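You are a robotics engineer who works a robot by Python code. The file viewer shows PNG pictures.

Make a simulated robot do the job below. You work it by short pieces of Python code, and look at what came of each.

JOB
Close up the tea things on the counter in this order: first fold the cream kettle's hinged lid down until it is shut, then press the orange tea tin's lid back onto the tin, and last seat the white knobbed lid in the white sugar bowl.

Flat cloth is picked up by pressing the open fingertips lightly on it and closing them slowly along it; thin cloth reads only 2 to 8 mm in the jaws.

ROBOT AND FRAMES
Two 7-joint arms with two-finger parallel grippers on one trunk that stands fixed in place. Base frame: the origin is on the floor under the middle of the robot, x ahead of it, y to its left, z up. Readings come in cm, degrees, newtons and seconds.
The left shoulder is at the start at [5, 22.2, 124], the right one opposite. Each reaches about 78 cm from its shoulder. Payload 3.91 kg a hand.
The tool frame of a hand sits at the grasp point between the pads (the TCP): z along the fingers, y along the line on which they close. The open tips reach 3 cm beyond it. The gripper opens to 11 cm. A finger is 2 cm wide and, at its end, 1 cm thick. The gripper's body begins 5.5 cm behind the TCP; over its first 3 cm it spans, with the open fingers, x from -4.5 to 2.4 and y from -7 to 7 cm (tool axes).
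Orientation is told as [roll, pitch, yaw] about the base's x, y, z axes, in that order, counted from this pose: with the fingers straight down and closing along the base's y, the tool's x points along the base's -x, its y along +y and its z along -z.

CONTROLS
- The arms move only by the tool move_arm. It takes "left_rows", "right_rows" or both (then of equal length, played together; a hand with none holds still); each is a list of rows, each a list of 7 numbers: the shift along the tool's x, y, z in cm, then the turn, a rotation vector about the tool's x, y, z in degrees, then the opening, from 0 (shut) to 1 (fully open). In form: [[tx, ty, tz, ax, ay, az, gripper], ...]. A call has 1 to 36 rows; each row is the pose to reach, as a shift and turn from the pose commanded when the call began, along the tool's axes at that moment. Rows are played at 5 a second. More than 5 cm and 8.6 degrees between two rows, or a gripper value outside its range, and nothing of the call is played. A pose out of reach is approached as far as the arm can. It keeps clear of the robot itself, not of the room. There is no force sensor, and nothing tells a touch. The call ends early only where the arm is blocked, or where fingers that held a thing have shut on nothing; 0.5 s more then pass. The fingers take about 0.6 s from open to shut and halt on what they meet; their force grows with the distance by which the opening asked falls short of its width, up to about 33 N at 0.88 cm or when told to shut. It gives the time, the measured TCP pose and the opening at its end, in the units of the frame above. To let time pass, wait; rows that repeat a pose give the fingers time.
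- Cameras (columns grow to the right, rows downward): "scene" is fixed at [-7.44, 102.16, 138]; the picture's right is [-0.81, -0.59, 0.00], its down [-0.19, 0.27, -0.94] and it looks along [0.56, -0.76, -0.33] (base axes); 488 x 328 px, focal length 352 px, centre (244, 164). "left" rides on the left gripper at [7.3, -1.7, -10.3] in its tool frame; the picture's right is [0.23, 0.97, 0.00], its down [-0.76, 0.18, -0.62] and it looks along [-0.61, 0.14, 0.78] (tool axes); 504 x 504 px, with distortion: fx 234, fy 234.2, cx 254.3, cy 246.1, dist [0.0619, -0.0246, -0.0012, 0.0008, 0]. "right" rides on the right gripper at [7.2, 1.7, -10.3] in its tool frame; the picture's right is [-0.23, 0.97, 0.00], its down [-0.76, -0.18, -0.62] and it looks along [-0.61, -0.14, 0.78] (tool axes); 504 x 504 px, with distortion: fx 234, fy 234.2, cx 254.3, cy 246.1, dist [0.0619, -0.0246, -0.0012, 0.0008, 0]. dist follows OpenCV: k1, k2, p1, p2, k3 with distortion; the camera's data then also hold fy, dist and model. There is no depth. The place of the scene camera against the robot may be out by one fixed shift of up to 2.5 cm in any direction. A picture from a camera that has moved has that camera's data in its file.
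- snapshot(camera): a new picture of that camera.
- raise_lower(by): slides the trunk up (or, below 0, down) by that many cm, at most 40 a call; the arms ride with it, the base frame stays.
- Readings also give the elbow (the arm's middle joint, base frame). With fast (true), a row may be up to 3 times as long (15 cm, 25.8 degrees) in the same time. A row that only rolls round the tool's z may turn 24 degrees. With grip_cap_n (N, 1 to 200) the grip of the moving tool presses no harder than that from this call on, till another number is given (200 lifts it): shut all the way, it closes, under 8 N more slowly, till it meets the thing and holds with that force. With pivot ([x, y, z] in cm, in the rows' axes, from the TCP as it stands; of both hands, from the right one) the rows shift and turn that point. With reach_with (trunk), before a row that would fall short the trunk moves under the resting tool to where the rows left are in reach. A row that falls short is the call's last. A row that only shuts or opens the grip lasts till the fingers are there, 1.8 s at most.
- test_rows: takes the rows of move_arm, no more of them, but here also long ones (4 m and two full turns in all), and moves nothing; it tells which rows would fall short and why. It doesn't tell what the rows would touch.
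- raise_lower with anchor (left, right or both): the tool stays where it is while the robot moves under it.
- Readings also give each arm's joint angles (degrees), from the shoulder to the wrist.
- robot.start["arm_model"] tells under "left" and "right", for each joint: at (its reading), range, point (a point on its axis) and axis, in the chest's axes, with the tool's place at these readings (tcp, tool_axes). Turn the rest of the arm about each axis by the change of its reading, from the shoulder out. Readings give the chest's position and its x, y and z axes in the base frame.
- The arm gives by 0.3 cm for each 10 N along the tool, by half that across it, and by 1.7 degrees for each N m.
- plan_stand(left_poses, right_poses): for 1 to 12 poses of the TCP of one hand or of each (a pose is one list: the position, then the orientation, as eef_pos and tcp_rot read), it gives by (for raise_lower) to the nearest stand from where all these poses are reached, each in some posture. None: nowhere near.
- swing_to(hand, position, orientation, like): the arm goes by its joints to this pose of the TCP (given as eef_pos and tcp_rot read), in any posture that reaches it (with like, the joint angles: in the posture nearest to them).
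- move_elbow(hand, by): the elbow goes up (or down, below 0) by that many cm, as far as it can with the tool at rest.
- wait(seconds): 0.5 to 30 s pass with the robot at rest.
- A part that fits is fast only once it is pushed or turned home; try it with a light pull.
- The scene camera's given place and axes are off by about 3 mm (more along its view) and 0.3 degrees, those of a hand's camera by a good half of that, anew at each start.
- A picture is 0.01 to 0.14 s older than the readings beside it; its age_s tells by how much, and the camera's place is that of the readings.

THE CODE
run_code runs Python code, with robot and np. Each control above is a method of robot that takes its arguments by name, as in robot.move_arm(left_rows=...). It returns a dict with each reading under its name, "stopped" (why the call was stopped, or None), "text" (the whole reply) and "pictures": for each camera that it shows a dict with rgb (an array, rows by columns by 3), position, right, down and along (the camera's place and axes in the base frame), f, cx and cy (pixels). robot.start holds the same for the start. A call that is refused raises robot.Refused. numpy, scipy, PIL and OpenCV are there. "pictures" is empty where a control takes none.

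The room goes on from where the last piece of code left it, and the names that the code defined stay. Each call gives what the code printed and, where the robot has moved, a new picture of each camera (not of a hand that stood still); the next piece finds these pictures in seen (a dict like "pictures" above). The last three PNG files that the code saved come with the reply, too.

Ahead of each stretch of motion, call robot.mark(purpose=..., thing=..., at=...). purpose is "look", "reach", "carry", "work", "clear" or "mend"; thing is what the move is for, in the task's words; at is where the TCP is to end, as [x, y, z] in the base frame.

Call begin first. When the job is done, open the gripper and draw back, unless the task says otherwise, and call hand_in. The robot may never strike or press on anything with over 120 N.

Request:
begin()

```text
The code runs in /workdir/runs/start0.
time_s: 0.0
left_eef_pos: [19.57, 27.91, 135.16]
left_tcp_rot: [0.0, 0.0, 0.1]
left_grip_width: 11.01
left_joint angles: [23.2, 129.7, 27.7, 116.9, -28.1, 109.8, -139.3]
left_elbow: [-1.21, 44.49, 142.91]
right_eef_pos: [34.06, 2.47, 132.92]
right_tcp_rot: [0.1, -0.1, 0.0]
right_grip_width: 11.02
right_joint angles: [144.1, 7.0, -103.8, 80.7, -36.6, 94.8, -110.7]
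right_elbow: [23.08, -24.0, 147.72]
trunk travel left (down, up): [-48.2, 0.0]
chest position: [0.01, 0.05, 124.1]
chest axes: [[1.0, 0.0004, 0.0], [-0.0004, 1.0, 0.0], [0.0, 0.0, 1.0]]
at 0 s; pictures: scene, right, left
```

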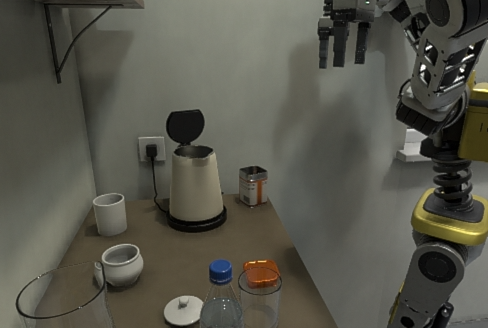

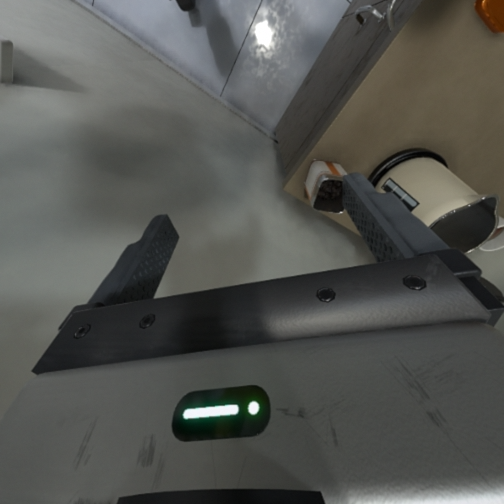

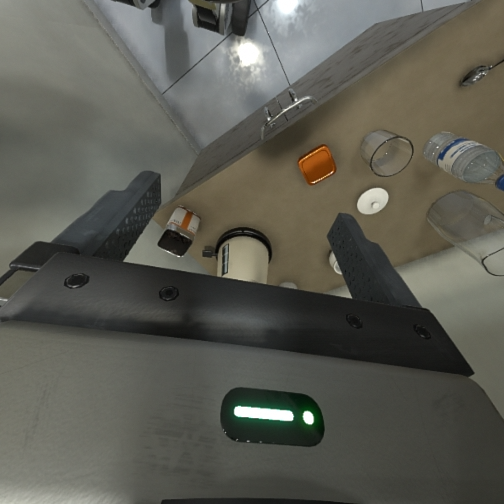

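```python
import cv2, json
from PIL import Image
S=robot.start
print(S.keys())
for k,v in S.items():
    if k not in('pictures',): print(k, v)
for k,p in S['pictures'].items():
    print(k,{a:(b if a!='rgb' else b.shape) for a,b in p.items()})
def save(p,name,box=None,s=3):
    im=p['rgb'] if isinstance(p,dict) else p
    if box is not None:
        x0,y0,x1,y1=box; im=im[y0:y1,x0:x1]
    im=cv2.resize(im,None,fx=s,fy=s,interpolation=cv2.INTER_CUBIC)
    Image.fromarray(im).save(name)
save(S['pictures']['scene'],'a.png',s=3)
save(S['pictures']['left'],'b.png',(130,0,504,320),s=4)
save(S['pictures']['right'],'c.png',(250,0,504,320),s=4)
```

```text
dict_keys(['stopped', 'text', 'time_s', 'left_eef_pos', 'left_tcp_rot', 'left_grip_width', 'left_joint angles', 'left_elbow', 'right_eef_pos', 'right_tcp_rot', 'right_grip_width', 'right_joint angles', 'right_elbow', 'trunk travel left (down, up)', 'chest position', 'chest axes', 'pictures', 'arm_model'])
stopped None
text time_s: 0.0
left_eef_pos: [19.57, 27.91, 135.16]
left_tcp_rot: [0.0, 0.0, 0.1]
left_grip_width: 11.01
left_joint angles: [23.2, 129.7, 27.7, 116.9, -28.1, 109.8, -139.3]
left_elbow: [-1.21, 44.49, 142.91]
right_eef_pos: [34.06, 2.47, 132.92]
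right_tcp_rot: [0.1, -0.1, 0.0]
right_grip_width: 11.02
right_joint angles: [144.1, 7.0, -103.8, 80.7, -36.6, 94.8, -110.7]
right_elbow: [23.08, -24.0, 147.72]
trunk travel left (down, up): [-48.2, 0.0]
chest position: [0.01, 0.05, 124.1]
chest axes: [[1.0, 0.0004, 0.0], [-0.0004, 1.0, 0.0], [0.0, 0.0, 1.0]]
time_s 0.0
left_eef_pos [19.57, 27.91, 135.16]
left_tcp_rot [0.0, 0.0, 0.1]
left_grip_width 11.01
left_joint angles [23.2, 129.7, 27.7, 116.9, -28.1, 109.8, -139.3]
left_elbow [-1.21, 44.49, 142.91]
right_eef_pos [34.06, 2.47, 132.92]
right_tcp_rot [0.1, -0.1, 0.0]
right_grip_width 11.02
right_joint angles [144.1, 7.0, -103.8, 80.7, -36.6, 94.8, -110.7]
right_elbow [23.08, -24.0, 147.72]
trunk travel left (down, up) [-48.2, 0.0]
chest position [0.01, 0.05, 124.1]
chest axes [[1.0, 0.0004, 0.0], [-0.0004, 1.0, 0.0], [0.0, 0.0, 1.0]]
arm_model {'left': {'at': [23.22, 129.7, 27.68, 116.93, -28.09, 109.76, -139.31], 'range': [[-66.0, 170.0], [-23.0, 147.0], [-147.0, 147.0], [2.0, 144.0], [-164.0, 164.0], [-115.0, 115.0], [-172.0, 172.0]], 'point': [[5.0, 15.78, 0.0], [5.0, 22.22, 0.0], [2.75, 29.09, 5.24], [-1.15, 44.53, 18.82], [5.59, 39.98, 23.6], [19.58, 27.98, 30.23], [19.58, 27.98, 24.73]], 'axis': [[0.0, -1.0, 0.0], [0.919, 0.0, 0.3942], [0.2518, -0.7694, -0.587], [0.6955, 0.5656, -0.4431], [-0.714, 0.613, -0.3383], [0.6514, 0.7587, 0.0], [-0.0001, 0.0001, 1.0]], 'slides': [False, False, False, False, False, False, False], 'tcp': [19.58, 27.98, 11.23], 'tool_axes': [[-1.0, -0.0006, -0.0001], [-0.0006, 1.0, -0.0001], [0.0001, -0.0001, -1.0]]}, 'right': {'at': [144.07, 7.0, -103.76, 80.74, -36.59, 94.84, -110.66], 'range': [[-66.0, 170.0], [-23.0, 147.0], [-147.0, 147.0], [2.0, 144.0], [-164.0, 164.0], [-115.0, 115.0], [-172.0, 172.0]], 'point': [[5.0, -15.78, 0.0],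 [5.0, -22.22, 0.0], [10.2, -23.31, 7.18], [22.86, -23.92, 23.83], [27.17, -15.88, 26.22], [34.07, 2.37, 27.91], [34.08, 2.38, 22.41]], 'axis': [[0.0, -1.0, 0.0], [0.8097, 0.0, -0.5868], [0.5825, -0.1218, 0.8037], [-0.7695, 0.236, 0.5935], [0.3523, 0.9319, 0.0861], [-0.9354, 0.3536, -0.0004], [0.001, 0.0014, -1.0]], 'slides': [False, False, False, False, False, False, False], 'tcp': [34.09, 2.39, 8.91], 'tool_axes': [[-1.0, 0.0009, -0.001], [0.0009, 1.0, 0.0014], [0.001, 0.0014, -1.0]]}}
scene {'position': array([ -7.44, 102.16, 138.  ]), 'right': array([-0.8089, -0.5879,  0.    ]), 'down': array([-0.1928,  0.2652, -0.9447]), 'along': array([ 0.5554, -0.7642, -0.3279]), 'f': 352.1, 'cx': 244.0, 'cy': 164.0, 'age_s': 0.047, 'rgb': (328, 488, 3)}
right {'position': array([ 26.7 ,   4.2 , 143.31]), 'right': array([2.271e-01, 9.738e-01, 9.000e-04]), 'down': array([ 0.7608, -0.178 ,  0.6241]), 'along': array([ 0.608 , -0.141 , -0.7814]), 'f': 234.0, 'cx': 254.3, 'cy': 246.1, 'fy': 234.2, 'dist': array([ 0.0619, -0.0246, -0.0012,  0.0008,  0.    ]), 'model': 'radial', 'age_s': 0.026, 'rgb': (504, 504, 3)}
left {'position': array([ 12.45,  26.32, 145.68]), 'right': array([-0.2267,  0.974 ,  0.0021]), 'down': array([0.762 , 0.176 , 0.6232]), 'along': array([ 0.6066,  0.1429, -0.7821]), 'f': 234.0, 'cx': 254.3, 'cy': 246.1, 'fy': 234.2, 'dist': array([ 0.0619, -0.0246, -0.0012,  0.0008,  0.    ]), 'model': 'radial', 'age_s': 0.036, 'rgb': (504, 504, 3)}
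at 0 s; pictures: a.png, b.png, c.png
```

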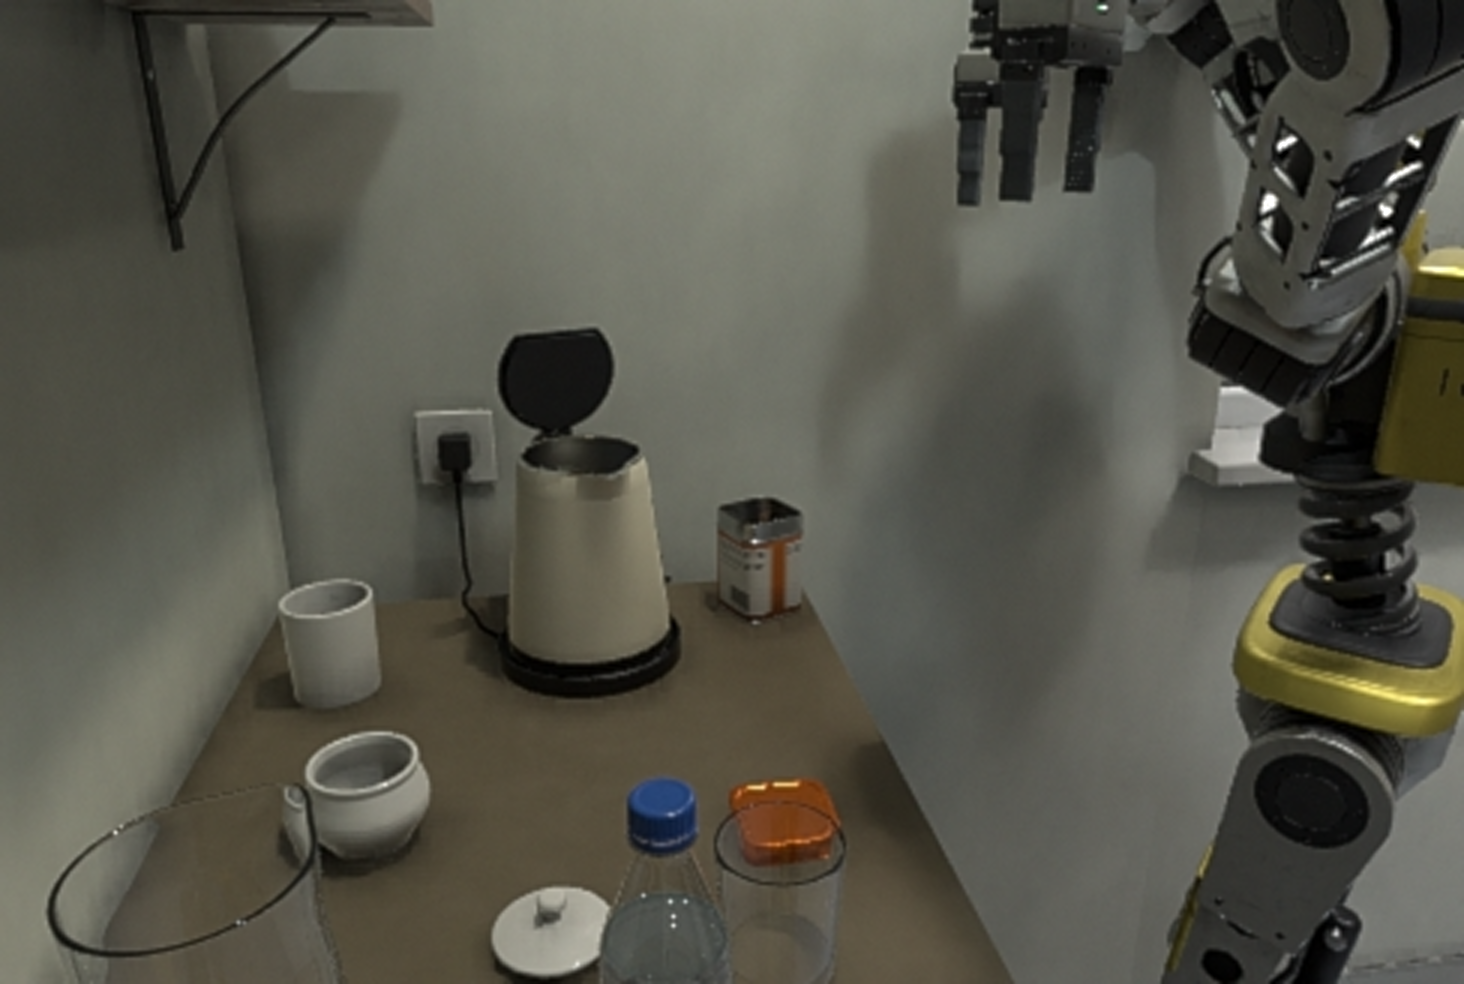

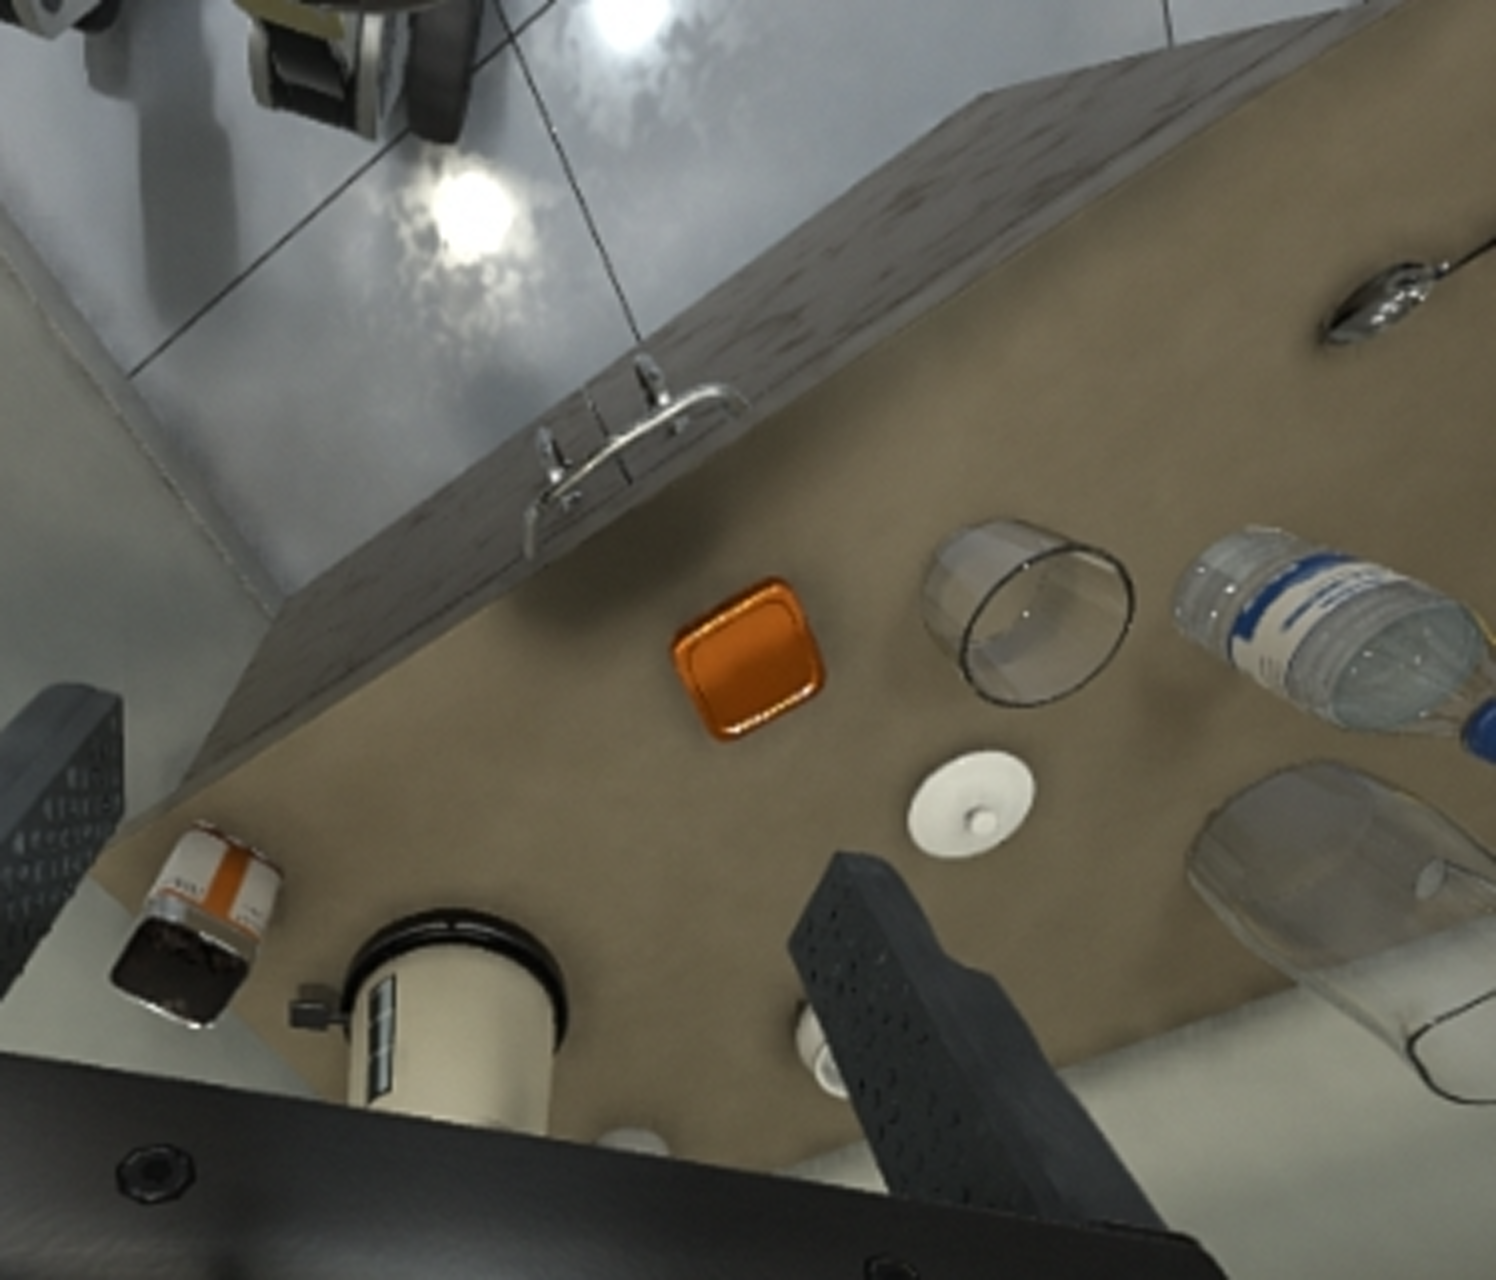

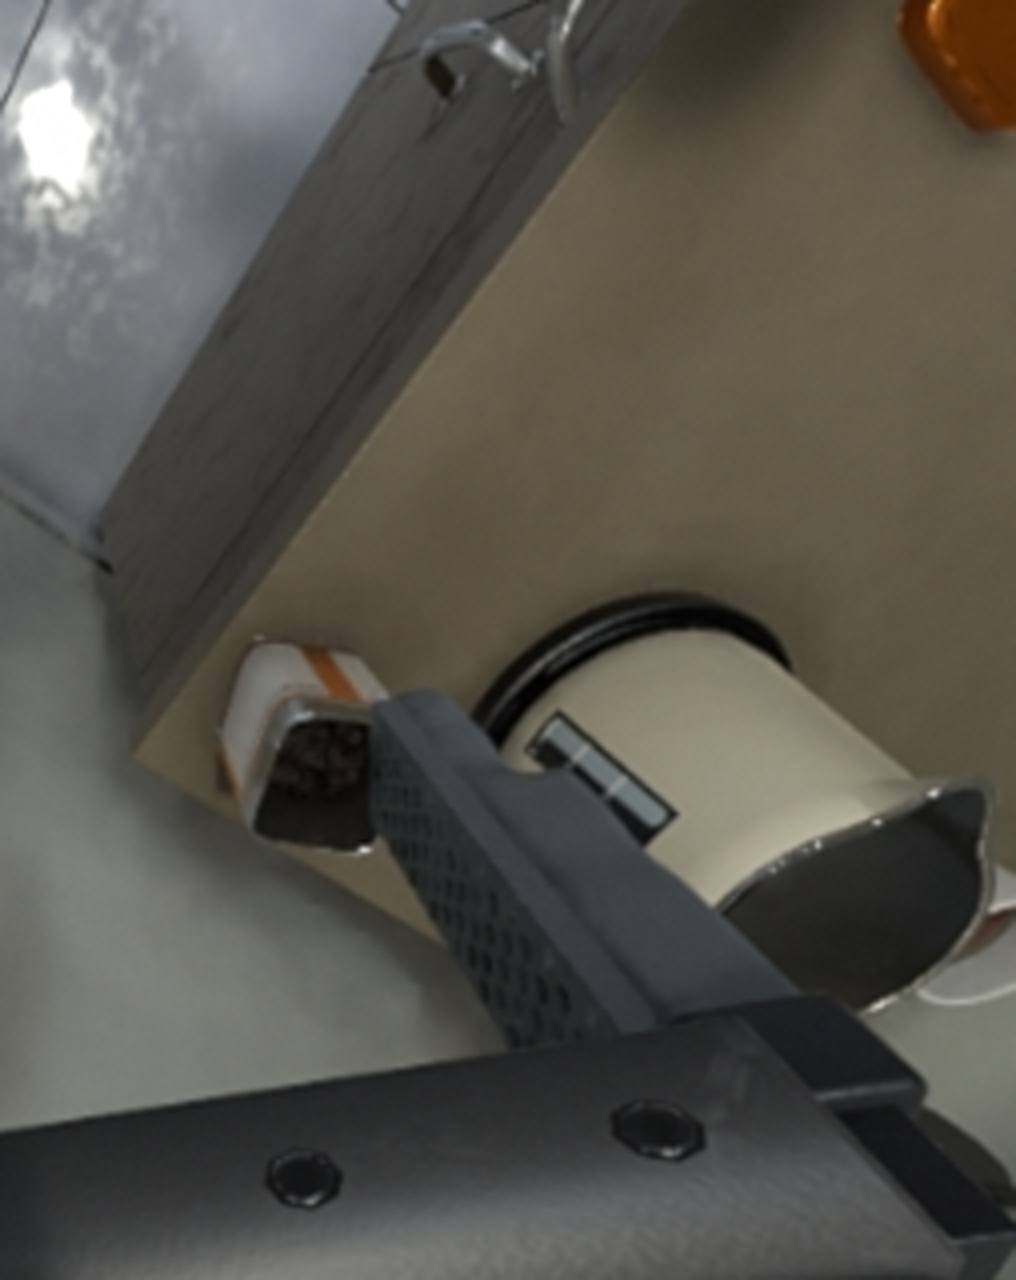

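```python
from scipy.spatial.transform import Rotation as Rot, Slerp
from scipy.optimize import least_squares
np.set_printoptions(precision=2,suppress=True,linewidth=150)
def Kof(p): return np.array([[p['f'],0,p['cx']],[0,p.get('fy',p['f']),p['cy']],[0,0,1.]])
def Rof(p): return np.stack([p['right'],p['down'],p['along']],1)
def ray(p,uv):
    d=np.array(p['dist'],float) if 'dist' in p else np.zeros(5)
    n=cv2.undistortPointsIter(np.array([[uv]],float),Kof(p),d,None,None,(3,50,1e-9))[0,0]
    v=Rof(p)@np.array([n[0],n[1],1.]); return np.array(p['position'],float),v/np.linalg.norm(v)
def proj(p,X):
    X=np.atleast_2d(np.array(X,float)); c=(X-p['position'])@Rof(p)
    d=np.array(p['dist'],float) if 'dist' in p else np.zeros(5)
    return cv2.projectPoints(c,np.zeros(3),np.zeros(3),Kof(p),d)[0][:,0]
def tri(*obs):
    A=np.zeros((3,3));b=np.zeros(3);rs=[ray(p,uv) for p,uv in obs]
    for o,v in rs:
        M=np.eye(3)-np.outer(v,v);A+=M;b+=M@o
    X=np.linalg.solve(A,b)
    return X,[round(float(np.linalg.norm(np.cross(X-o,v))),2) for o,v in rs]
def onz(p,uv,z):
    o,v=ray(p,uv); return o+v*(z-o[2])/v[2]
P0=S['pictures'];sc,L0,R0=P0['scene'],P0['left'],P0['right']
def un(u,v,box=(0,0),s=3): return ((u+.5)/s-.5+box[0],(v+.5)/s-.5+box[1])
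a=lambda u,v:(sc,un(u,v)); b=lambda u,v:(L0,un(u,v,(130,0),4)); c=lambda u,v:(R0,un(u,v,(250,0),4))
print('knob',tri(a(551,900),b(983,822)))
print('white lid c',tri(a(551,933),b(971,805)))
print('orange lid',tri(a(785,808),b(751,662)))
print('tin top',tri(a(760,510),b(180,972),c(320,785)))
print('tin top LR',tri(b(180,972),c(320,785)))
print('counter corner',tri(b(90,870),c(133,757)), tri(a(800,583),b(90,870),c(133,757)))
print('glass top',tri(a(780,843),b(1048,625)))
print('bottle cap',tri(a(662,795),b(1500,735)))
print('bowl',tri(a(362,762),b(850,1065)))
print('kettle spout',tri(a(590,475),c(988,790)))
```

```text
knob (array([34.79, 63.93, 90.81]), [0.07, 0.07])
white lid c (array([34.79, 64.14, 88.34]), [0.05, 0.05])
orange lid (array([28.68, 45.63, 89.72]), [0.13, 0.13])
tin top (array([52.25, 14.73, 98.95]), [0.44, 0.41, 0.53])
tin top LR (array([52.97, 14.73, 97.56]), [0.28, 0.28])
counter corner (array([54.44,  5.56, 86.34]), [0.23, 0.23]) (array([53.55,  5.63, 87.42]), [0.5, 0.52, 0.25])
glass top (array([21.77, 56.95, 96.74]), [0.1, 0.1])
bottle cap (array([ 19.74,  70.09, 108.39]), [0.22, 0.22])
bowl (array([54.58, 63.67, 93.35]), [0.04, 0.04])
kettle spout (array([ 53.86,  38.18, 108.55]), [0.83, 0.83])
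at 0 s; pictures: none, as the robot has not moved
```

```python
Z=87
for n,o in [('fe1',a(808,590)),('fe2',a(1012,980)),('feL1',b(510,595)),('feL2',b(1000,285)),('feL3',b(1400,20)),('feR',c(690,10)),('feR2',c(350,478)),('sidewall',a(385,603)),('backcorner',a(285,608)),('back',a(190,780)),('backL',b(1100,1060)),('backL2',b(1290,990)),('sideR',c(430,940)),('sideL',b(310,1085))]:
    print(n,onz(*o,Z))
save(sc,'a.png',(130,95,290,245),s=8)
save(sc,'b.png',(80,180,300,328),s=6)
save(R0,'c.png',(350,120,504,330),s=6)
```

```text
fe1 [51.63  6.03 87.  ]
fe2 [ 9.45 48.9  87.  ]
feL1 [28.8  30.94 87.  ]
feL2 [ 9.59 51.06 87.  ]
feL3 [-2.73 62.92 87.  ]
feR [26.87 32.53 87.  ]
feR2 [41.06 18.89 87.  ]
sidewall [88.49 37.21 87.  ]
backcorner [96.45 44.62 87.  ]
back [72.72 68.14 87.  ]
backL [54.4  87.92 87.  ]
backL2 [44.52 97.39 87.  ]
sideR [73.21 24.36 87.  ]
sideL [72.43 23.5  87.  ]
at 0 s; pictures: a.png, b.png, c.png
```

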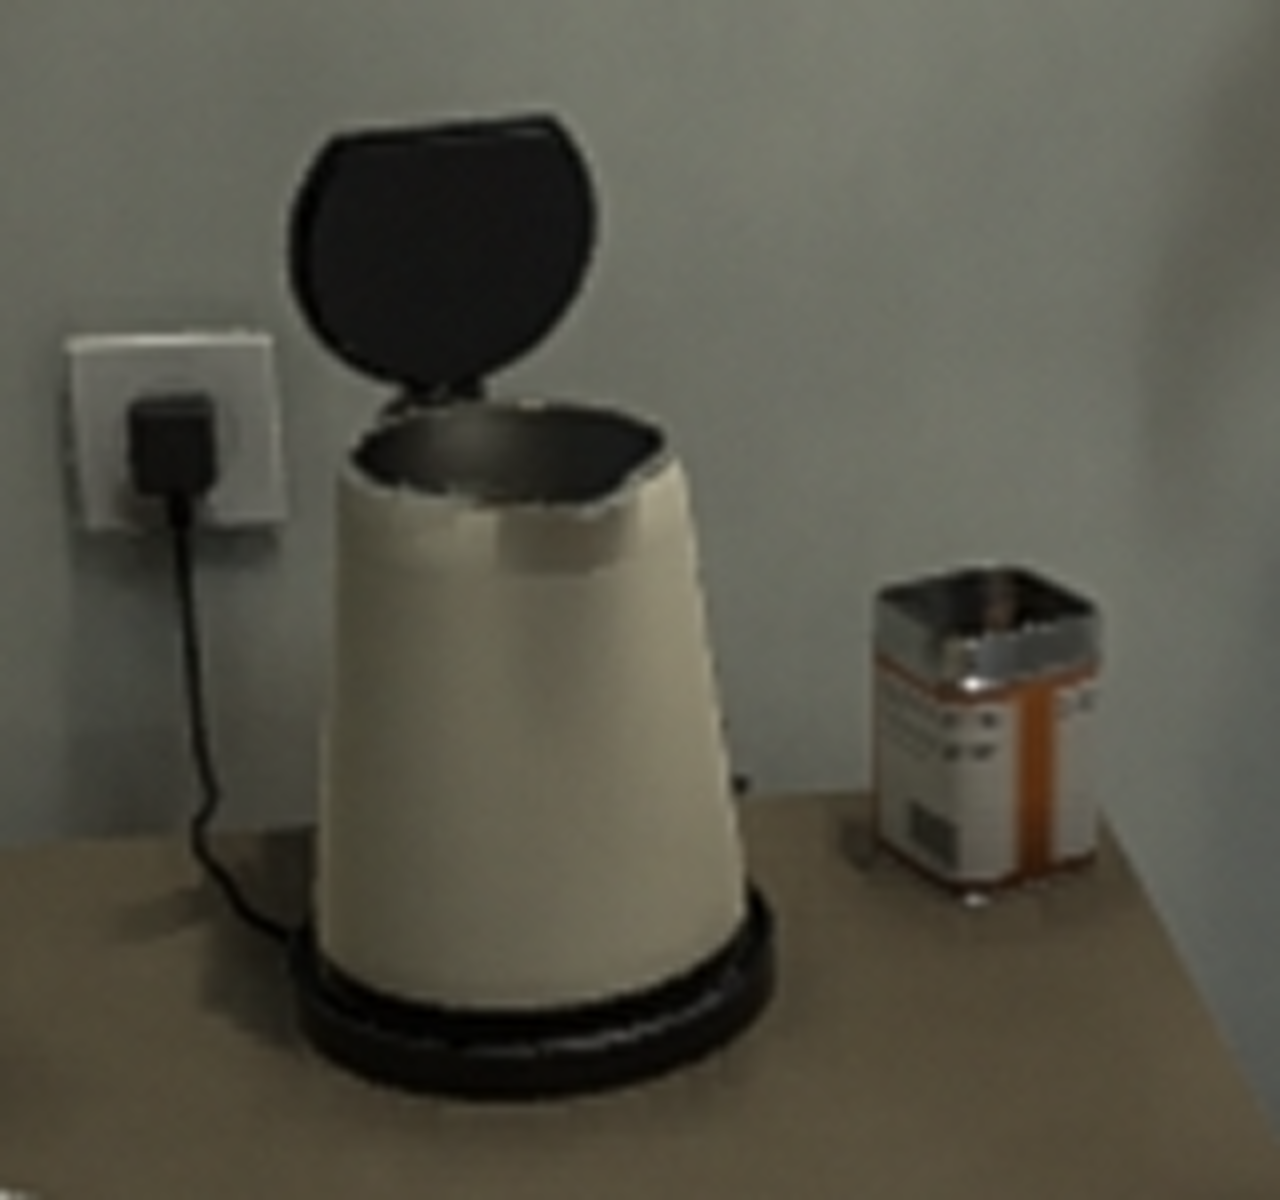

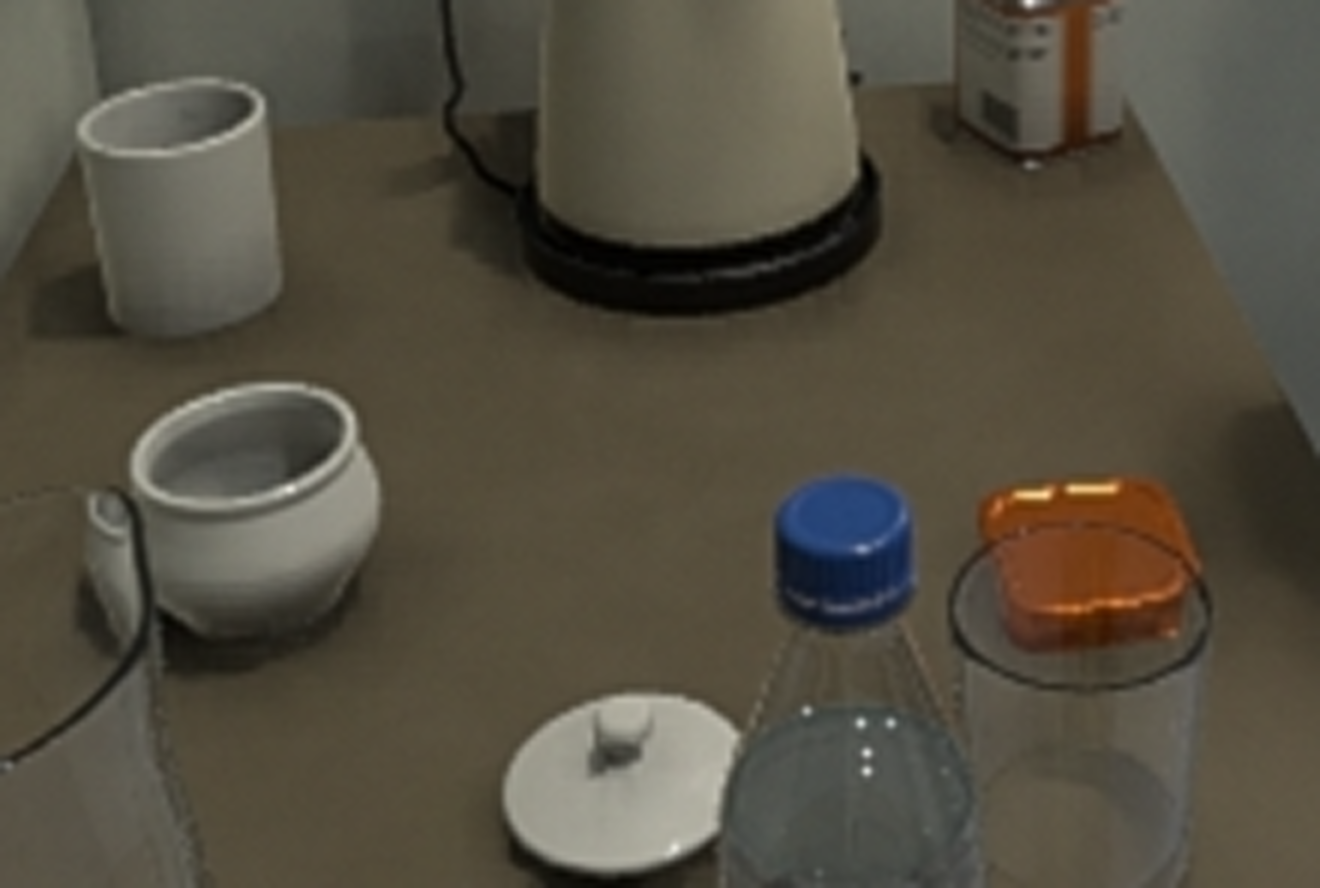

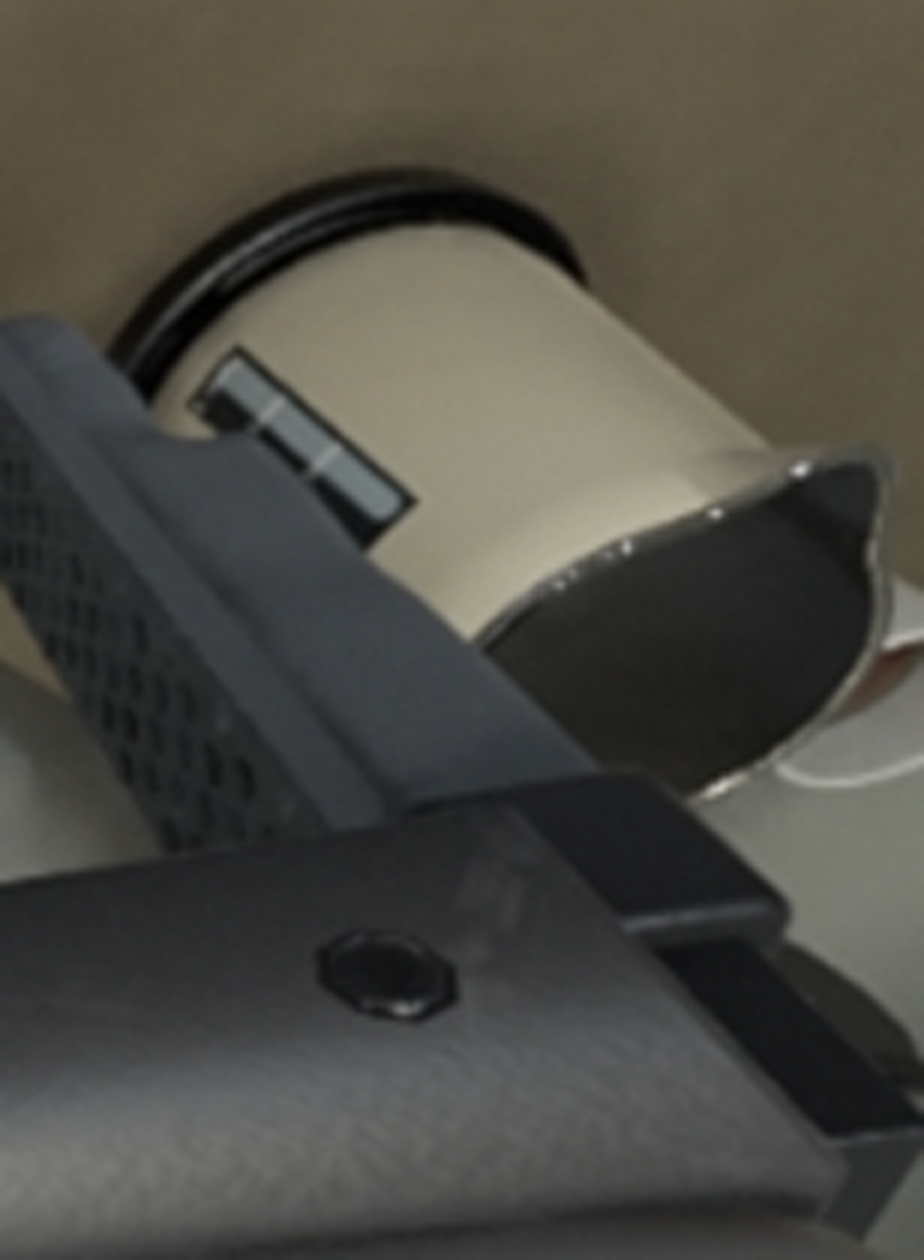

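```python
for n,o in [('wallfloor',b(270,610)),('wallfloor2',b(10,225)),('wf3',c(105,565)),('wf4',c(0,490))]:
    X=onz(*o,0);print(n,X,X[0]-X[1])
ka=lambda u,v:(sc,un(u,v,(130,95),8)); kb=lambda u,v:(sc,un(u,v,(80,180),6)); kc=lambda u,v:(R0,un(u,v,(350,120),6))
def fitcirc(obs,x0,z=None):
    def res(x):
        zz=x[3] if z is None else z
        r=[]
        for p,uv in obs:
            t=np.linspace(0,2*np.pi,1440);C=np.stack([x[0]+x[2]*np.cos(t),x[1]+x[2]*np.sin(t),np.full_like(t,zz)],1)
            q=proj(p,C);d=np.linalg.norm(q-np.array(uv),axis=1);i=d.argmin()
            tg=q[(i+1)%1440]-q[i-1];tg/=np.linalg.norm(tg)+1e-12
            e=np.array(uv)-q[i];r.append(tg[0]*e[1]-tg[1]*e[0])
        return r
    s=least_squares(res,x0,diff_step=1e-4);return s.x,np.round(s.fun,1)
print('top',fitcirc([ka(345,462),ka(385,422),ka(530,402),ka(620,412),ka(674,445),ka(400,492),kc(480,635),kc(560,583),kc(630,547),kc(888,620),kc(835,705),kc(715,792)],[58,32,6,108]))
print('basetop',fitcirc([kc(110,362),kc(220,240),kc(390,168),b(345,990),b(385,930),b(455,908),b(530,940),b(565,1000),ka(330,1055),ka(420,1090),ka(530,1097),ka(650,1070),ka(750,1020)],[58,32,9,87]))
print('bodybottom',fitcirc([kc(160,395),kc(250,290),kc(350,240),kc(450,222),b(370,975),b(410,950),b(455,943),b(510,960),b(545,995),ka(330,965),ka(420,1003),ka(530,1010),ka(650,980),ka(735,930)],[58,32,8,90]))
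print('bowlrim',fitcirc([kb(133,470),kb(180,412),kb(280,382),kb(345,400),kb(360,430),kb(310,485),kb(220,510),kb(160,502)],[54,63,4],93.4))
print('mug',fitcirc([kb(108,315),kb(160,335),kb(230,325),kb(280,290)],[74,53,4],87))
```

```text
wallfloor [63.34  3.4   0.  ] 59.94297167677418
wallfloor2 [ 26.72 -29.42   0.  ] 56.132437563417845
wf3 [66.16  7.78  0.  ] 58.38545375356951
wf4 [53.57 -4.57  0.  ] 58.13670411242277
top (array([ 59.66,  33.37,   5.94, 108.68]), array([ 1. ,  1.6,  1. ,  0.4, -1.4, -0.8,  0.5, -0.4,  0.1,  0.8, -0.9, -1.5]))
basetop (array([59.44, 33.8 ,  8.85, 88.42]), array([ 0.4,  0.3,  0.7, -0.6, -0.3,  0.8, -0.9, -0.3,  0.6,  0.2, -0. , -1. , -0.8]))
bodybottom (array([59.74, 33.72,  8.21, 91.36]), array([-0.2,  1. ,  0.5,  0.3, -0.7,  0.1,  0.5, -0.1, -0.9,  0.4,  0.3,  0.2, -0.9, -1.1]))
bowlrim (array([54.48, 63.61,  4.04]), array([-0.2, -0.2,  0.5,  0. , -0.2, -0.1,  0.2,  0.2]))
mug (array([76.42, 51.65,  4.  ]), array([ 0. , -0.1,  0.1, -0. ]))
at 0 s; pictures: none, as the robot has not moved
```

```python
AM=S['arm_model']
def fk(q,hand='left',chest=np.array([0.01,0.05,124.1]),allp=False):
    m=AM[hand];R=np.eye(3);t=np.zeros(3);pts=[]
    for i in range(7):
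        p=np.array(m['point'][i]);ax=np.array(m['axis'][i]);ax=ax/np.linalg.norm(ax)
        pts.append(R@p+t+chest)
        Ri=Rot.from_rotvec(ax*np.radians(q[i]-m['at'][i])).as_matrix()
        t=t+R@(p-Ri@p);R=R@Ri
    T=R@np.array(m['tcp'])+t+chest;A=R@np.array(m['tool_axes']).T
    return (T,A,np.array(pts)) if allp else (T,A)
D0=np.diag([-1.,1,-1])
def RfromRPY(r): return Rot.from_euler('xyz',r,degrees=True).as_matrix()@D0
def RPY(R): return Rot.from_matrix(R@D0).as_euler('xyz',degrees=True)
def ik(T,R,q0,hand='left',chest=np.array([0.01,0.05,124.1]),w=0.002):
    rg=np.array(AM[hand]['range']);q0=np.clip(np.array(q0,float),rg[:,0]+.1,rg[:,1]-.1)
    def res(q):
        t,A=fk(q,hand,chest)
        return np.r_[t-T,20*Rot.from_matrix(A@R.T).as_rotvec(),w*(q-q0)]
    s=least_squares(res,q0,bounds=(rg[:,0],rg[:,1]));return s.x,np.linalg.norm(s.fun[:6])
def onplane(p,uv,n,d):
    o,v=ray(p,uv);n=np.array(n,float);return o+v*(d-n@o)/(n@v)
print('bracket top',onplane(*a(140,15),[1,1,0],141.8),'bottom',onplane(*a(178,248),[1,1,0],141.8))
X=onplane(*a(140,15),[1,1,0],141.8);print('shelf front',onplane(*a(432,25),[1,-1,0],X[0]-X[1]+10))
print('switch',tri(ka(740,785),b(305,1005)))
print('jug rim',tri(a(305,790),b(1410,1050)))
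print('jug base',onz(*b(1320,870),87),'bottle base',onz(*b(1255,600),87),'glass base',onz(*b(995,595),87))
for ang in (130,140,150):
    d=np.array([np.cos(np.radians(ang)),np.sin(np.radians(ang)),0]);C=np.array([59.66,33.37,108.7])
    H=C-6.5*d
    print(ang,H,[onplane(*o,d,d@H) for o in (ka(437,390),ka(330,135),ka(555,115),ka(290,250),ka(597,215))])
```

```text
bracket top [ 87.72  54.08 146.64] bottom [ 87.51  54.29 127.92]
shelf front [ 76.78  33.13 146.76]
switch (array([58.99, 22.55, 92.29]), [0.11, 0.11])
jug rim (array([ 34.41,  79.6 , 108.51]), [0.4, 0.4])
jug base [34.69 91.44 87.  ] bottle base [19.71 73.86 87.  ] glass base [22.61 58.95 87.  ]
130 [ 63.84  28.39 108.7 ] [array([ 66.58,  30.69, 109.37]), array([ 69.11,  32.81, 118.99]), array([ 62.9 ,  27.6 , 119.61]), array([ 70.43,  33.92, 114.78]), array([ 61.84,  26.72, 115.91])]
140 [ 64.64  29.19 108.7 ] [array([ 66.2 ,  31.05, 109.51]), array([ 68.29,  33.55, 119.19]), array([ 63.11,  27.37, 119.55]), array([ 69.38,  34.84, 115.09]), array([ 62.22,  26.31, 115.79])]
150 [ 65.29  30.12 108.7 ] [array([ 65.96,  31.28, 109.6 ]), array([ 67.62,  34.16, 119.36]), array([ 63.48,  26.98, 119.46]), array([ 68.47,  35.64, 115.36]), array([ 62.75,  25.72, 115.62])]
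at 0 s; pictures: none, as the robot has not moved
```

```python
def Rty(tilt,az,yaw=None):
    # fingers lean by tilt toward azimuth az; hand yaw (about its own axis) defaults to az
    if yaw is None: yaw=az
    ax=np.array([np.sin(np.radians(az)),-np.cos(np.radians(az)),0])
    return Rot.from_rotvec(ax*np.radians(tilt)).as_matrix()@Rot.from_euler('z',yaw,degrees=True).as_matrix()@D0
cmd={'p':np.array(S['left_eef_pos'],float),'R':RfromRPY(S['left_tcp_rot']),'g':1.0}
last=S
def torows(poses):
    return [[*map(float,cmd['R'].T@(np.array(p)-cmd['p'])),*map(float,Rot.from_matrix(cmd['R'].T@R).as_rotvec(degrees=True)),float(g)] for p,R,g in poses]
def seg(A,B,step=3.5,astep=6,n=None,ease=False):
    p0,Ra,g0=A;p1,Rb,g1=B;p0=np.array(p0,float);p1=np.array(p1,float)
    rv=Rot.from_matrix(Ra.T@Rb).as_rotvec()
    if n is None: n=max(1,int(np.ceil(max(np.linalg.norm(p1-p0)/step,np.degrees(np.linalg.norm(rv))/astep))))
    out=[]
    for i in range(1,n+1):
        t=i/n
        if ease: t=.5*t+.5*(3*t*t-2*t**3)
        out.append((p0+(p1-p0)*t,Ra@Rot.from_rotvec(rv*t).as_matrix(),g0+(g1-g0)*t))
    return out
def cur(): return (cmd['p'].copy(),cmd['R'].copy(),cmd['g'])
def go(poses,**kw):
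    global last
    r=robot.move_arm(left_rows=torows(poses),**kw);last=r
    cmd['p'],cmd['R'],cmd['g']=np.array(poses[-1][0],float),poses[-1][1],poses[-1][2]
    print('stopped',r['stopped'],'t',r['time_s'],'pos',r['left_eef_pos'],'cmd',cmd['p'],'rot',r['left_tcp_rot'],'cmd',RPY(cmd['R']),'w',r['left_grip_width'],'q',r['left_joint angles'],'elbow',r['left_elbow'],'chest',r['chest position'])
    return r
def test(poses): print(robot.test_rows(left_rows=torows(poses))['text'])
def sim(poses,q=None,every=1):
    q=np.array(last['left_joint angles'] if q is None else q,float)
    for i,(p,R,g) in enumerate(poses):
        q,e=ik(np.array(p),R,q)
        if i%every==0 or i==len(poses)-1: print(np.array(p),q.round(0),'err %.2f'%e,'elb',fk(q,allp=True)[2][3].round(0))
    return q
print(Rty(25,0)[:,2])
W1=(np.array([45,28.8,131.]),Rty(22,3),1.0)
W2=(np.array([68.5,29.5,124.]),Rty(32,3),0.0)
p1=seg(cur(),W1,ease=True);p2=seg(W1,W2)
sim(p1+p2);test(p1+p2)
```

```text
[ 0.42  0.   -0.91]
[ 21.71  27.98 134.81] [  20.  130.   28.  116.  -31.  106. -140.] err 0.00 elb [ -0.  44. 143.]
[ 24.74  28.09 134.31] [  16.  131.   28.  115.  -35.  102. -142.] err 0.00 elb [  1.  44. 144.]
[ 28.36  28.22 133.72] [  11.  132.   28.  113.  -39.   96. -143.] err 0.00 elb [  3.  44. 145.]
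[ 32.28  28.36 133.08] [   6.  134.   28.  110.  -43.   90. -145.] err 0.00 elb [  5.  43. 145.]
[ 36.21  28.49 132.44] [   0.  136.   28.  107.  -46.   85. -146.] err 0.00 elb [  7.  42. 146.]
[ 39.83  28.62 131.84] [  -5.  137.   29.  103.  -49.   79. -147.] err 0.00 elb [  9.  42. 146.]
[ 42.86  28.73 131.35] [  -9.  139.   29.  100.  -51.   75. -147.] err 0.00 elb [ 10.  41. 147.]
[ 45.   28.8 131. ] [ -12.  140.   29.   98.  -52.   72. -148.] err 0.00 elb [ 12.  41. 147.]
[ 47.94  28.89 130.12] [ -18.  142.   30.   94.  -53.   69. -149.] err 0.00 elb [ 14.  40. 147.]
[ 50.88  28.98 129.25] [ -23.  144.   31.   89.  -53.   66. -150.] err 0.00 elb [ 16.  39. 146.]
[ 53.81  29.06 128.38] [ -28.  146.   32.   84.  -54.   64. -152.] err 0.00 elb [ 18.  38. 146.]
[ 56.75  29.15 127.5 ] [ -34.  147.   35.   78.  -55.   63. -153.] err 0.00 elb [ 21.  38. 144.]
[ 59.69  29.24 126.62] [ -42.  147.   41.   71.  -60.   64. -154.] err 0.00 elb [ 23.  37. 142.]
[ 62.62  29.32 125.75] [ -51.  147.   52.   63.  -68.   66. -155.] err 0.00 elb [ 26.  37. 139.]
[ 65.56  29.41 124.88] [ -66.  147.   78.   54.  -87.   74. -156.] err 0.01 elb [ 29.  37. 134.]
[ 68.5  29.5 124. ] [ -66.  147.   73.   53.  -84.   66. -157.] err 1.64 elb [ 29.  37. 134.]
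left hand would fall short: row 16 (row 16: joint 1, 2 at its end (1 is at the shoulder); short by 3.2 cm and 1.0 degrees; another posture of the arm reaches the last pose; with reach_with the robot looks for a place from which the rows are in reach)
at 0 s; pictures: scene
```

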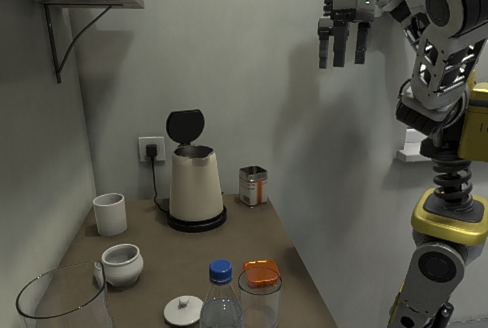

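```python
tinc=[onz(*ka(*uv),98.5) for uv in [(875,600),(965,637),(1100,610),(1005,568)]];print(np.array(tinc))
tincL=[onz(*b(*uv),98) for uv in [(108,975),(150,912),(255,955),(212,1030)]];print(np.array(tincL))
lidc=[onz(*b(*uv),89.5) for uv in [(670,645),(782,577),(830,680),(722,745)]];print(np.array(lidc))
for cs in (tinc,tincL,lidc):
    print([(round(np.degrees(np.arctan2(*(cs[(i+1)%4]-cs[i])[[1,0]]))%90,1),round(np.linalg.norm(cs[(i+1)%4]-cs[i]),1)) for i in range(4)])
q0=np.array(S['left_joint angles'])
for guess in ([60,50,-30,98,-30,80,-120],[90,50,-70,98,-30,80,-120],[120,40,-100,98,-30,80,-120],[140,20,-130,98,-30,80,-120]):
    q,e=ik(W1[0],W1[1],guess);print(q,e,fk(q,allp=True)[2][3])
    print('  path',[fk(q0+(q-q0)*t)[0].round(0).tolist() for t in np.linspace(0,1,6)])
    q2,e=ik(W2[0],W2[1],q);print('  W2',q2,e)
```

```text
[[57.54 15.57 98.5 ]
 [52.12 16.89 98.5 ]
 [49.46 11.15 98.5 ]
 [55.46  9.18 98.5 ]]
[[54.2  10.5  98.  ]
 [48.63 13.08 98.  ]
 [50.47 19.46 98.  ]
 [57.47 17.1  98.  ]]
[[28.72 40.61 89.5 ]
 [23.82 45.45 89.5 ]
 [28.6  50.7  89.5 ]
 [33.88 45.94 89.5 ]]
[(np.float64(76.3), np.float64(5.6)), (np.float64(65.2), np.float64(6.3)), (np.float64(71.8), np.float64(6.3)), (np.float64(72.0), np.float64(6.7))]
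[(np.float64(65.2), np.float64(6.1)), (np.float64(73.8), np.float64(6.6)), (np.float64(71.4), np.float64(7.4)), (np.float64(63.6), np.float64(7.4))]
[(np.float64(45.3), np.float64(6.9)), (np.float64(47.6), np.float64(7.1)), (np.float64(47.9), np.float64(7.1)), (np.float64(45.9), np.float64(7.4))]
[ 105.     53.16  -60.49   97.93  -91.93  115.   -134.12] 0.0013334595829879643 [ 23.34  45.05 130.02]
  path [[20.0, 28.0, 135.0], [22.0, 35.0, 134.0], [27.0, 39.0, 131.0], [33.0, 39.0, 128.0], [40.0, 35.0, 128.0], [45.0, 29.0, 131.0]]
  W2 [ 100.59   26.42  -72.43   41.54 -109.94   81.14 -163.54] 0.002941270695136271
[ 118.36   56.04  -78.85   97.94  -84.86  106.51 -134.38] 0.0006375776808383225 [ 20.89  45.86 133.1 ]
  path [[20.0, 28.0, 135.0], [22.0, 35.0, 134.0], [27.0, 39.0, 130.0], [34.0, 38.0, 128.0], [40.0, 33.0, 128.0], [45.0, 29.0, 131.0]]
  W2 [ 105.52   27.24  -86.68   41.54  -98.19   76.66 -162.4 ] 0.00288848590335738
[ 140.15   55.3  -108.02   97.94  -74.6    94.07 -136.66] 0.0005066659334878841 [ 17.35  45.66 137.91]
  path [[20.0, 28.0, 135.0], [22.0, 35.0, 134.0], [28.0, 37.0, 130.0], [35.0, 35.0, 128.0], [41.0, 30.0, 128.0], [45.0, 29.0, 131.0]]
  W2 [ 113.2    26.3  -108.83   41.55  -79.54   69.52 -162.54] 0.002946364221359191
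[ 161.61   46.06 -139.63   97.94  -59.89   78.52 -143.17] 0.0006498499109521565 [ 13.27  42.81 144.1 ]
  path [[20.0, 28.0, 135.0], [23.0, 34.0, 133.0], [29.0, 34.0, 129.0], [36.0, 28.0, 128.0], [41.0, 24.0, 127.0], [45.0, 29.0, 131.0]]
  W2 [ 120.53   22.31 -132.9    41.55  -57.26   62.04 -165.78] 0.003110318750383588
at 0 s; pictures: none, as the robot has not moved
```

```python
Rs=RfromRPY(S['left_tcp_rot']);camT=Rs.T@(L0['position']-np.array(S['left_eef_pos']));camR=Rs.T@Rof(L0)
print(camT,camR)
def vcam(p,R):
    M=R@camR;d=dict(L0);d.update(position=np.array(p)+R@camT,right=M[:,0],down=M[:,1],along=M[:,2]);return d
pts={'lt1':[67.6,34.2,119.4],'lt2':[63.5,27,119.4],'hinge':[66,31.2,109.5],'spout':[53,37,108.7],'tin':[53,14.5,98],'olid':[28.7,45.6,89.5],'bowl':[54.5,63.6,93.4]}
ims=[]
for W in [(np.array([48,28,131.]),Rty(25,10,35)),(np.array([52,26,130.]),Rty(28,20,50)),(np.array([56,25,130.]),Rty(30,25,60))]:
    im=L0['rgb'].copy();v=vcam(*W)
    for k,X in pts.items():
        u=proj(v,X)[0].astype(int);cv2.circle(im,tuple(map(int,u)),3,(255,0,0),-1);cv2.putText(im,k,tuple(map(int,u+4)),0,.4,(255,255,0))
    ims.append(im);q,e=ik(*W,[135,45,-110,90,-70,90,-100]);print(v['position'],q,e,fk(q,allp=True)[2][3])
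Image.fromarray(np.hstack(ims)).save('a.png')
```

```text
[  7.12  -1.58 -10.52] [[ 0.22 -0.76 -0.61]
 [ 0.97  0.17  0.14]
 [-0.   -0.62  0.78]]
[ 39.23  21.94 138.09] [ 139.47   50.25 -110.85   94.24  -77.75   90.37 -105.06] 0.0001624656014890266 [ 18.86  43.96 139.19]
[ 44.58  18.06 136.76] [ 136.53   41.71 -113.83   88.41  -81.56   86.8   -89.09] 0.0002629176641856315 [ 21.72  40.71 140.55]
[ 49.64  16.1  136.65] [ 133.33   34.04 -115.48   78.36  -82.98   84.82  -81.99] 0.00034962803413105675 [ 24.28  37.44 141.09]
at 0 s; pictures: a.png
```

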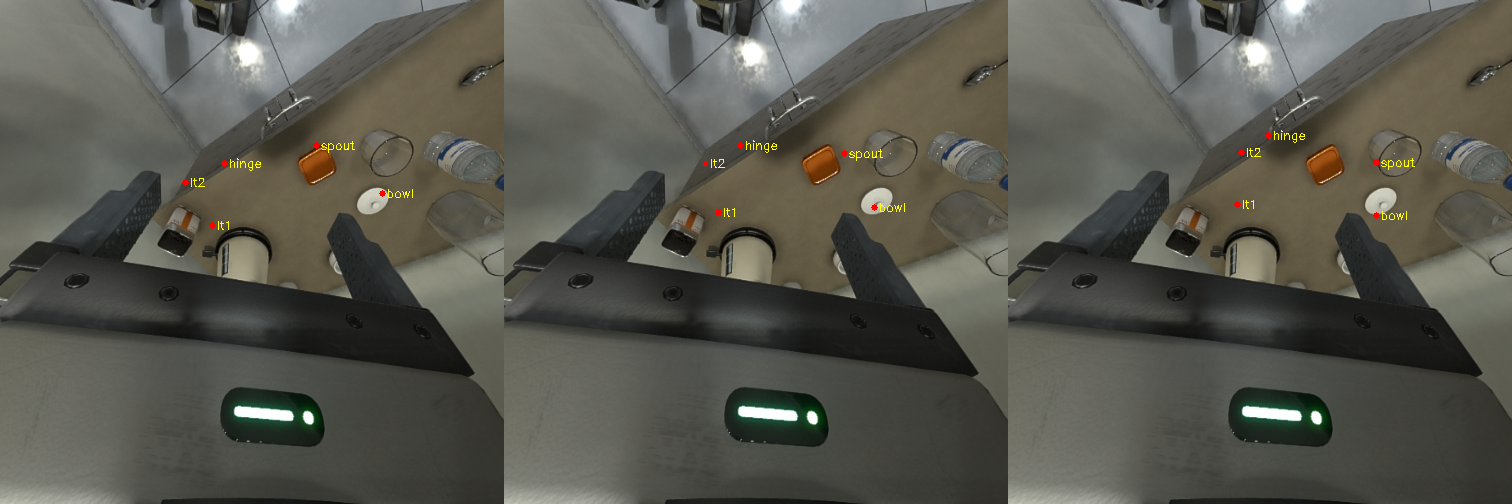

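```python
W1=(np.array([52,27,130.]),Rty(26,15,45),1.0)
q,e=ik(W1[0],W1[1],[135,42,-113,90,-80,88,-95]);print(q,e)
print([fk(q0+(q-q0)*t)[0].round(0).tolist() for t in np.linspace(0,1,7)])
robot.mark(purpose='reach',thing="cream kettle's hinged lid",at=W1[0].tolist())
r=robot.swing_to(hand='left',position=W1[0].tolist(),orientation=RPY(W1[1]).tolist(),like=q.tolist());last=r
print(r['text']);cmd['p'],cmd['R']=W1[0].copy(),W1[1];print(RPY(W1[1]))
```

```text
[ 135.52   43.73 -112.4    86.86  -80.     87.14  -96.68] 5.935750996536384e-05
[[20.0, 28.0, 135.0], [23.0, 35.0, 134.0], [28.0, 38.0, 130.0], [35.0, 36.0, 127.0], [42.0, 31.0, 126.0], [48.0, 27.0, 126.0], [52.0, 27.0, 130.0]]
time_s: 4.5
left_eef_pos: [52.05, 26.86, 129.97]
left_tcp_rot: [-13.7, -22.1, 47.5]
left_grip_width: 11.01
left_joint angles: [133.6, 44.1, -109.4, 86.4, -81.4, 88.8, -96.8]
left_elbow: [22.31, 41.64, 139.25]
right_eef_pos: [34.05, 2.47, 132.93]
right_tcp_rot: [0.1, 0.0, 0.0]
right_grip_width: 11.02
right_joint angles: [144.1, 7.0, -103.7, 80.6, -36.5, 95.0, -110.7]
right_elbow: [22.76, -23.83, 147.9]
trunk travel left (down, up): [-48.2, 0.0]
chest position: [-0.0, -0.03, 123.98]
chest axes: [[1.0, 0.0, 0.0001], [0.0, 1.0, -0.0001], [-0.0001, 0.0001, 1.0]]
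[-13.71 -22.31  47.72]
at 4 s; pictures: scene, left
```

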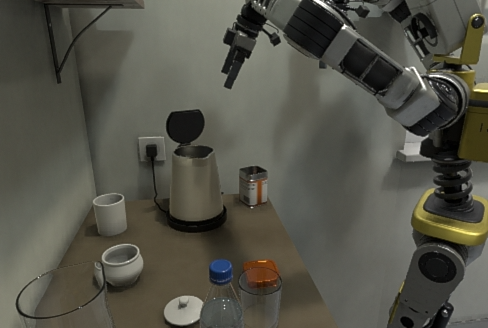

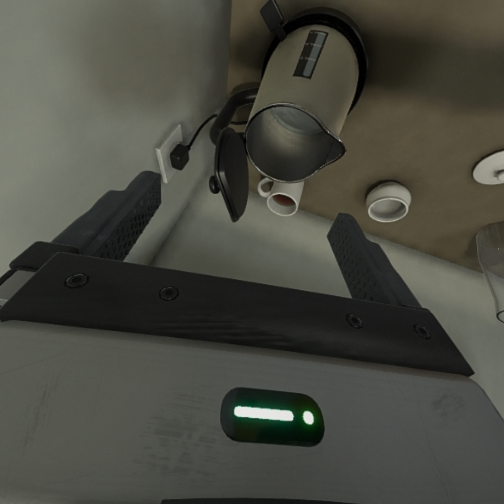

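```python
L1=seen['left'];sc1=seen['scene']
def gam(p,g=0.6): return (255*(p['rgb']/255.)**g).astype(np.uint8)
save(gam(L1),'a.png',(190,70,360,240),s=8)
save(gam(L1),'b.png',(350,130,504,240),s=8)
save(gam(sc1),'c.png',(150,95,240,175),s=14)
print(L1['position'])
```

```text
[ 44.39  19.79 136.88]
at 4 s; pictures: a.png, b.png, c.png
```

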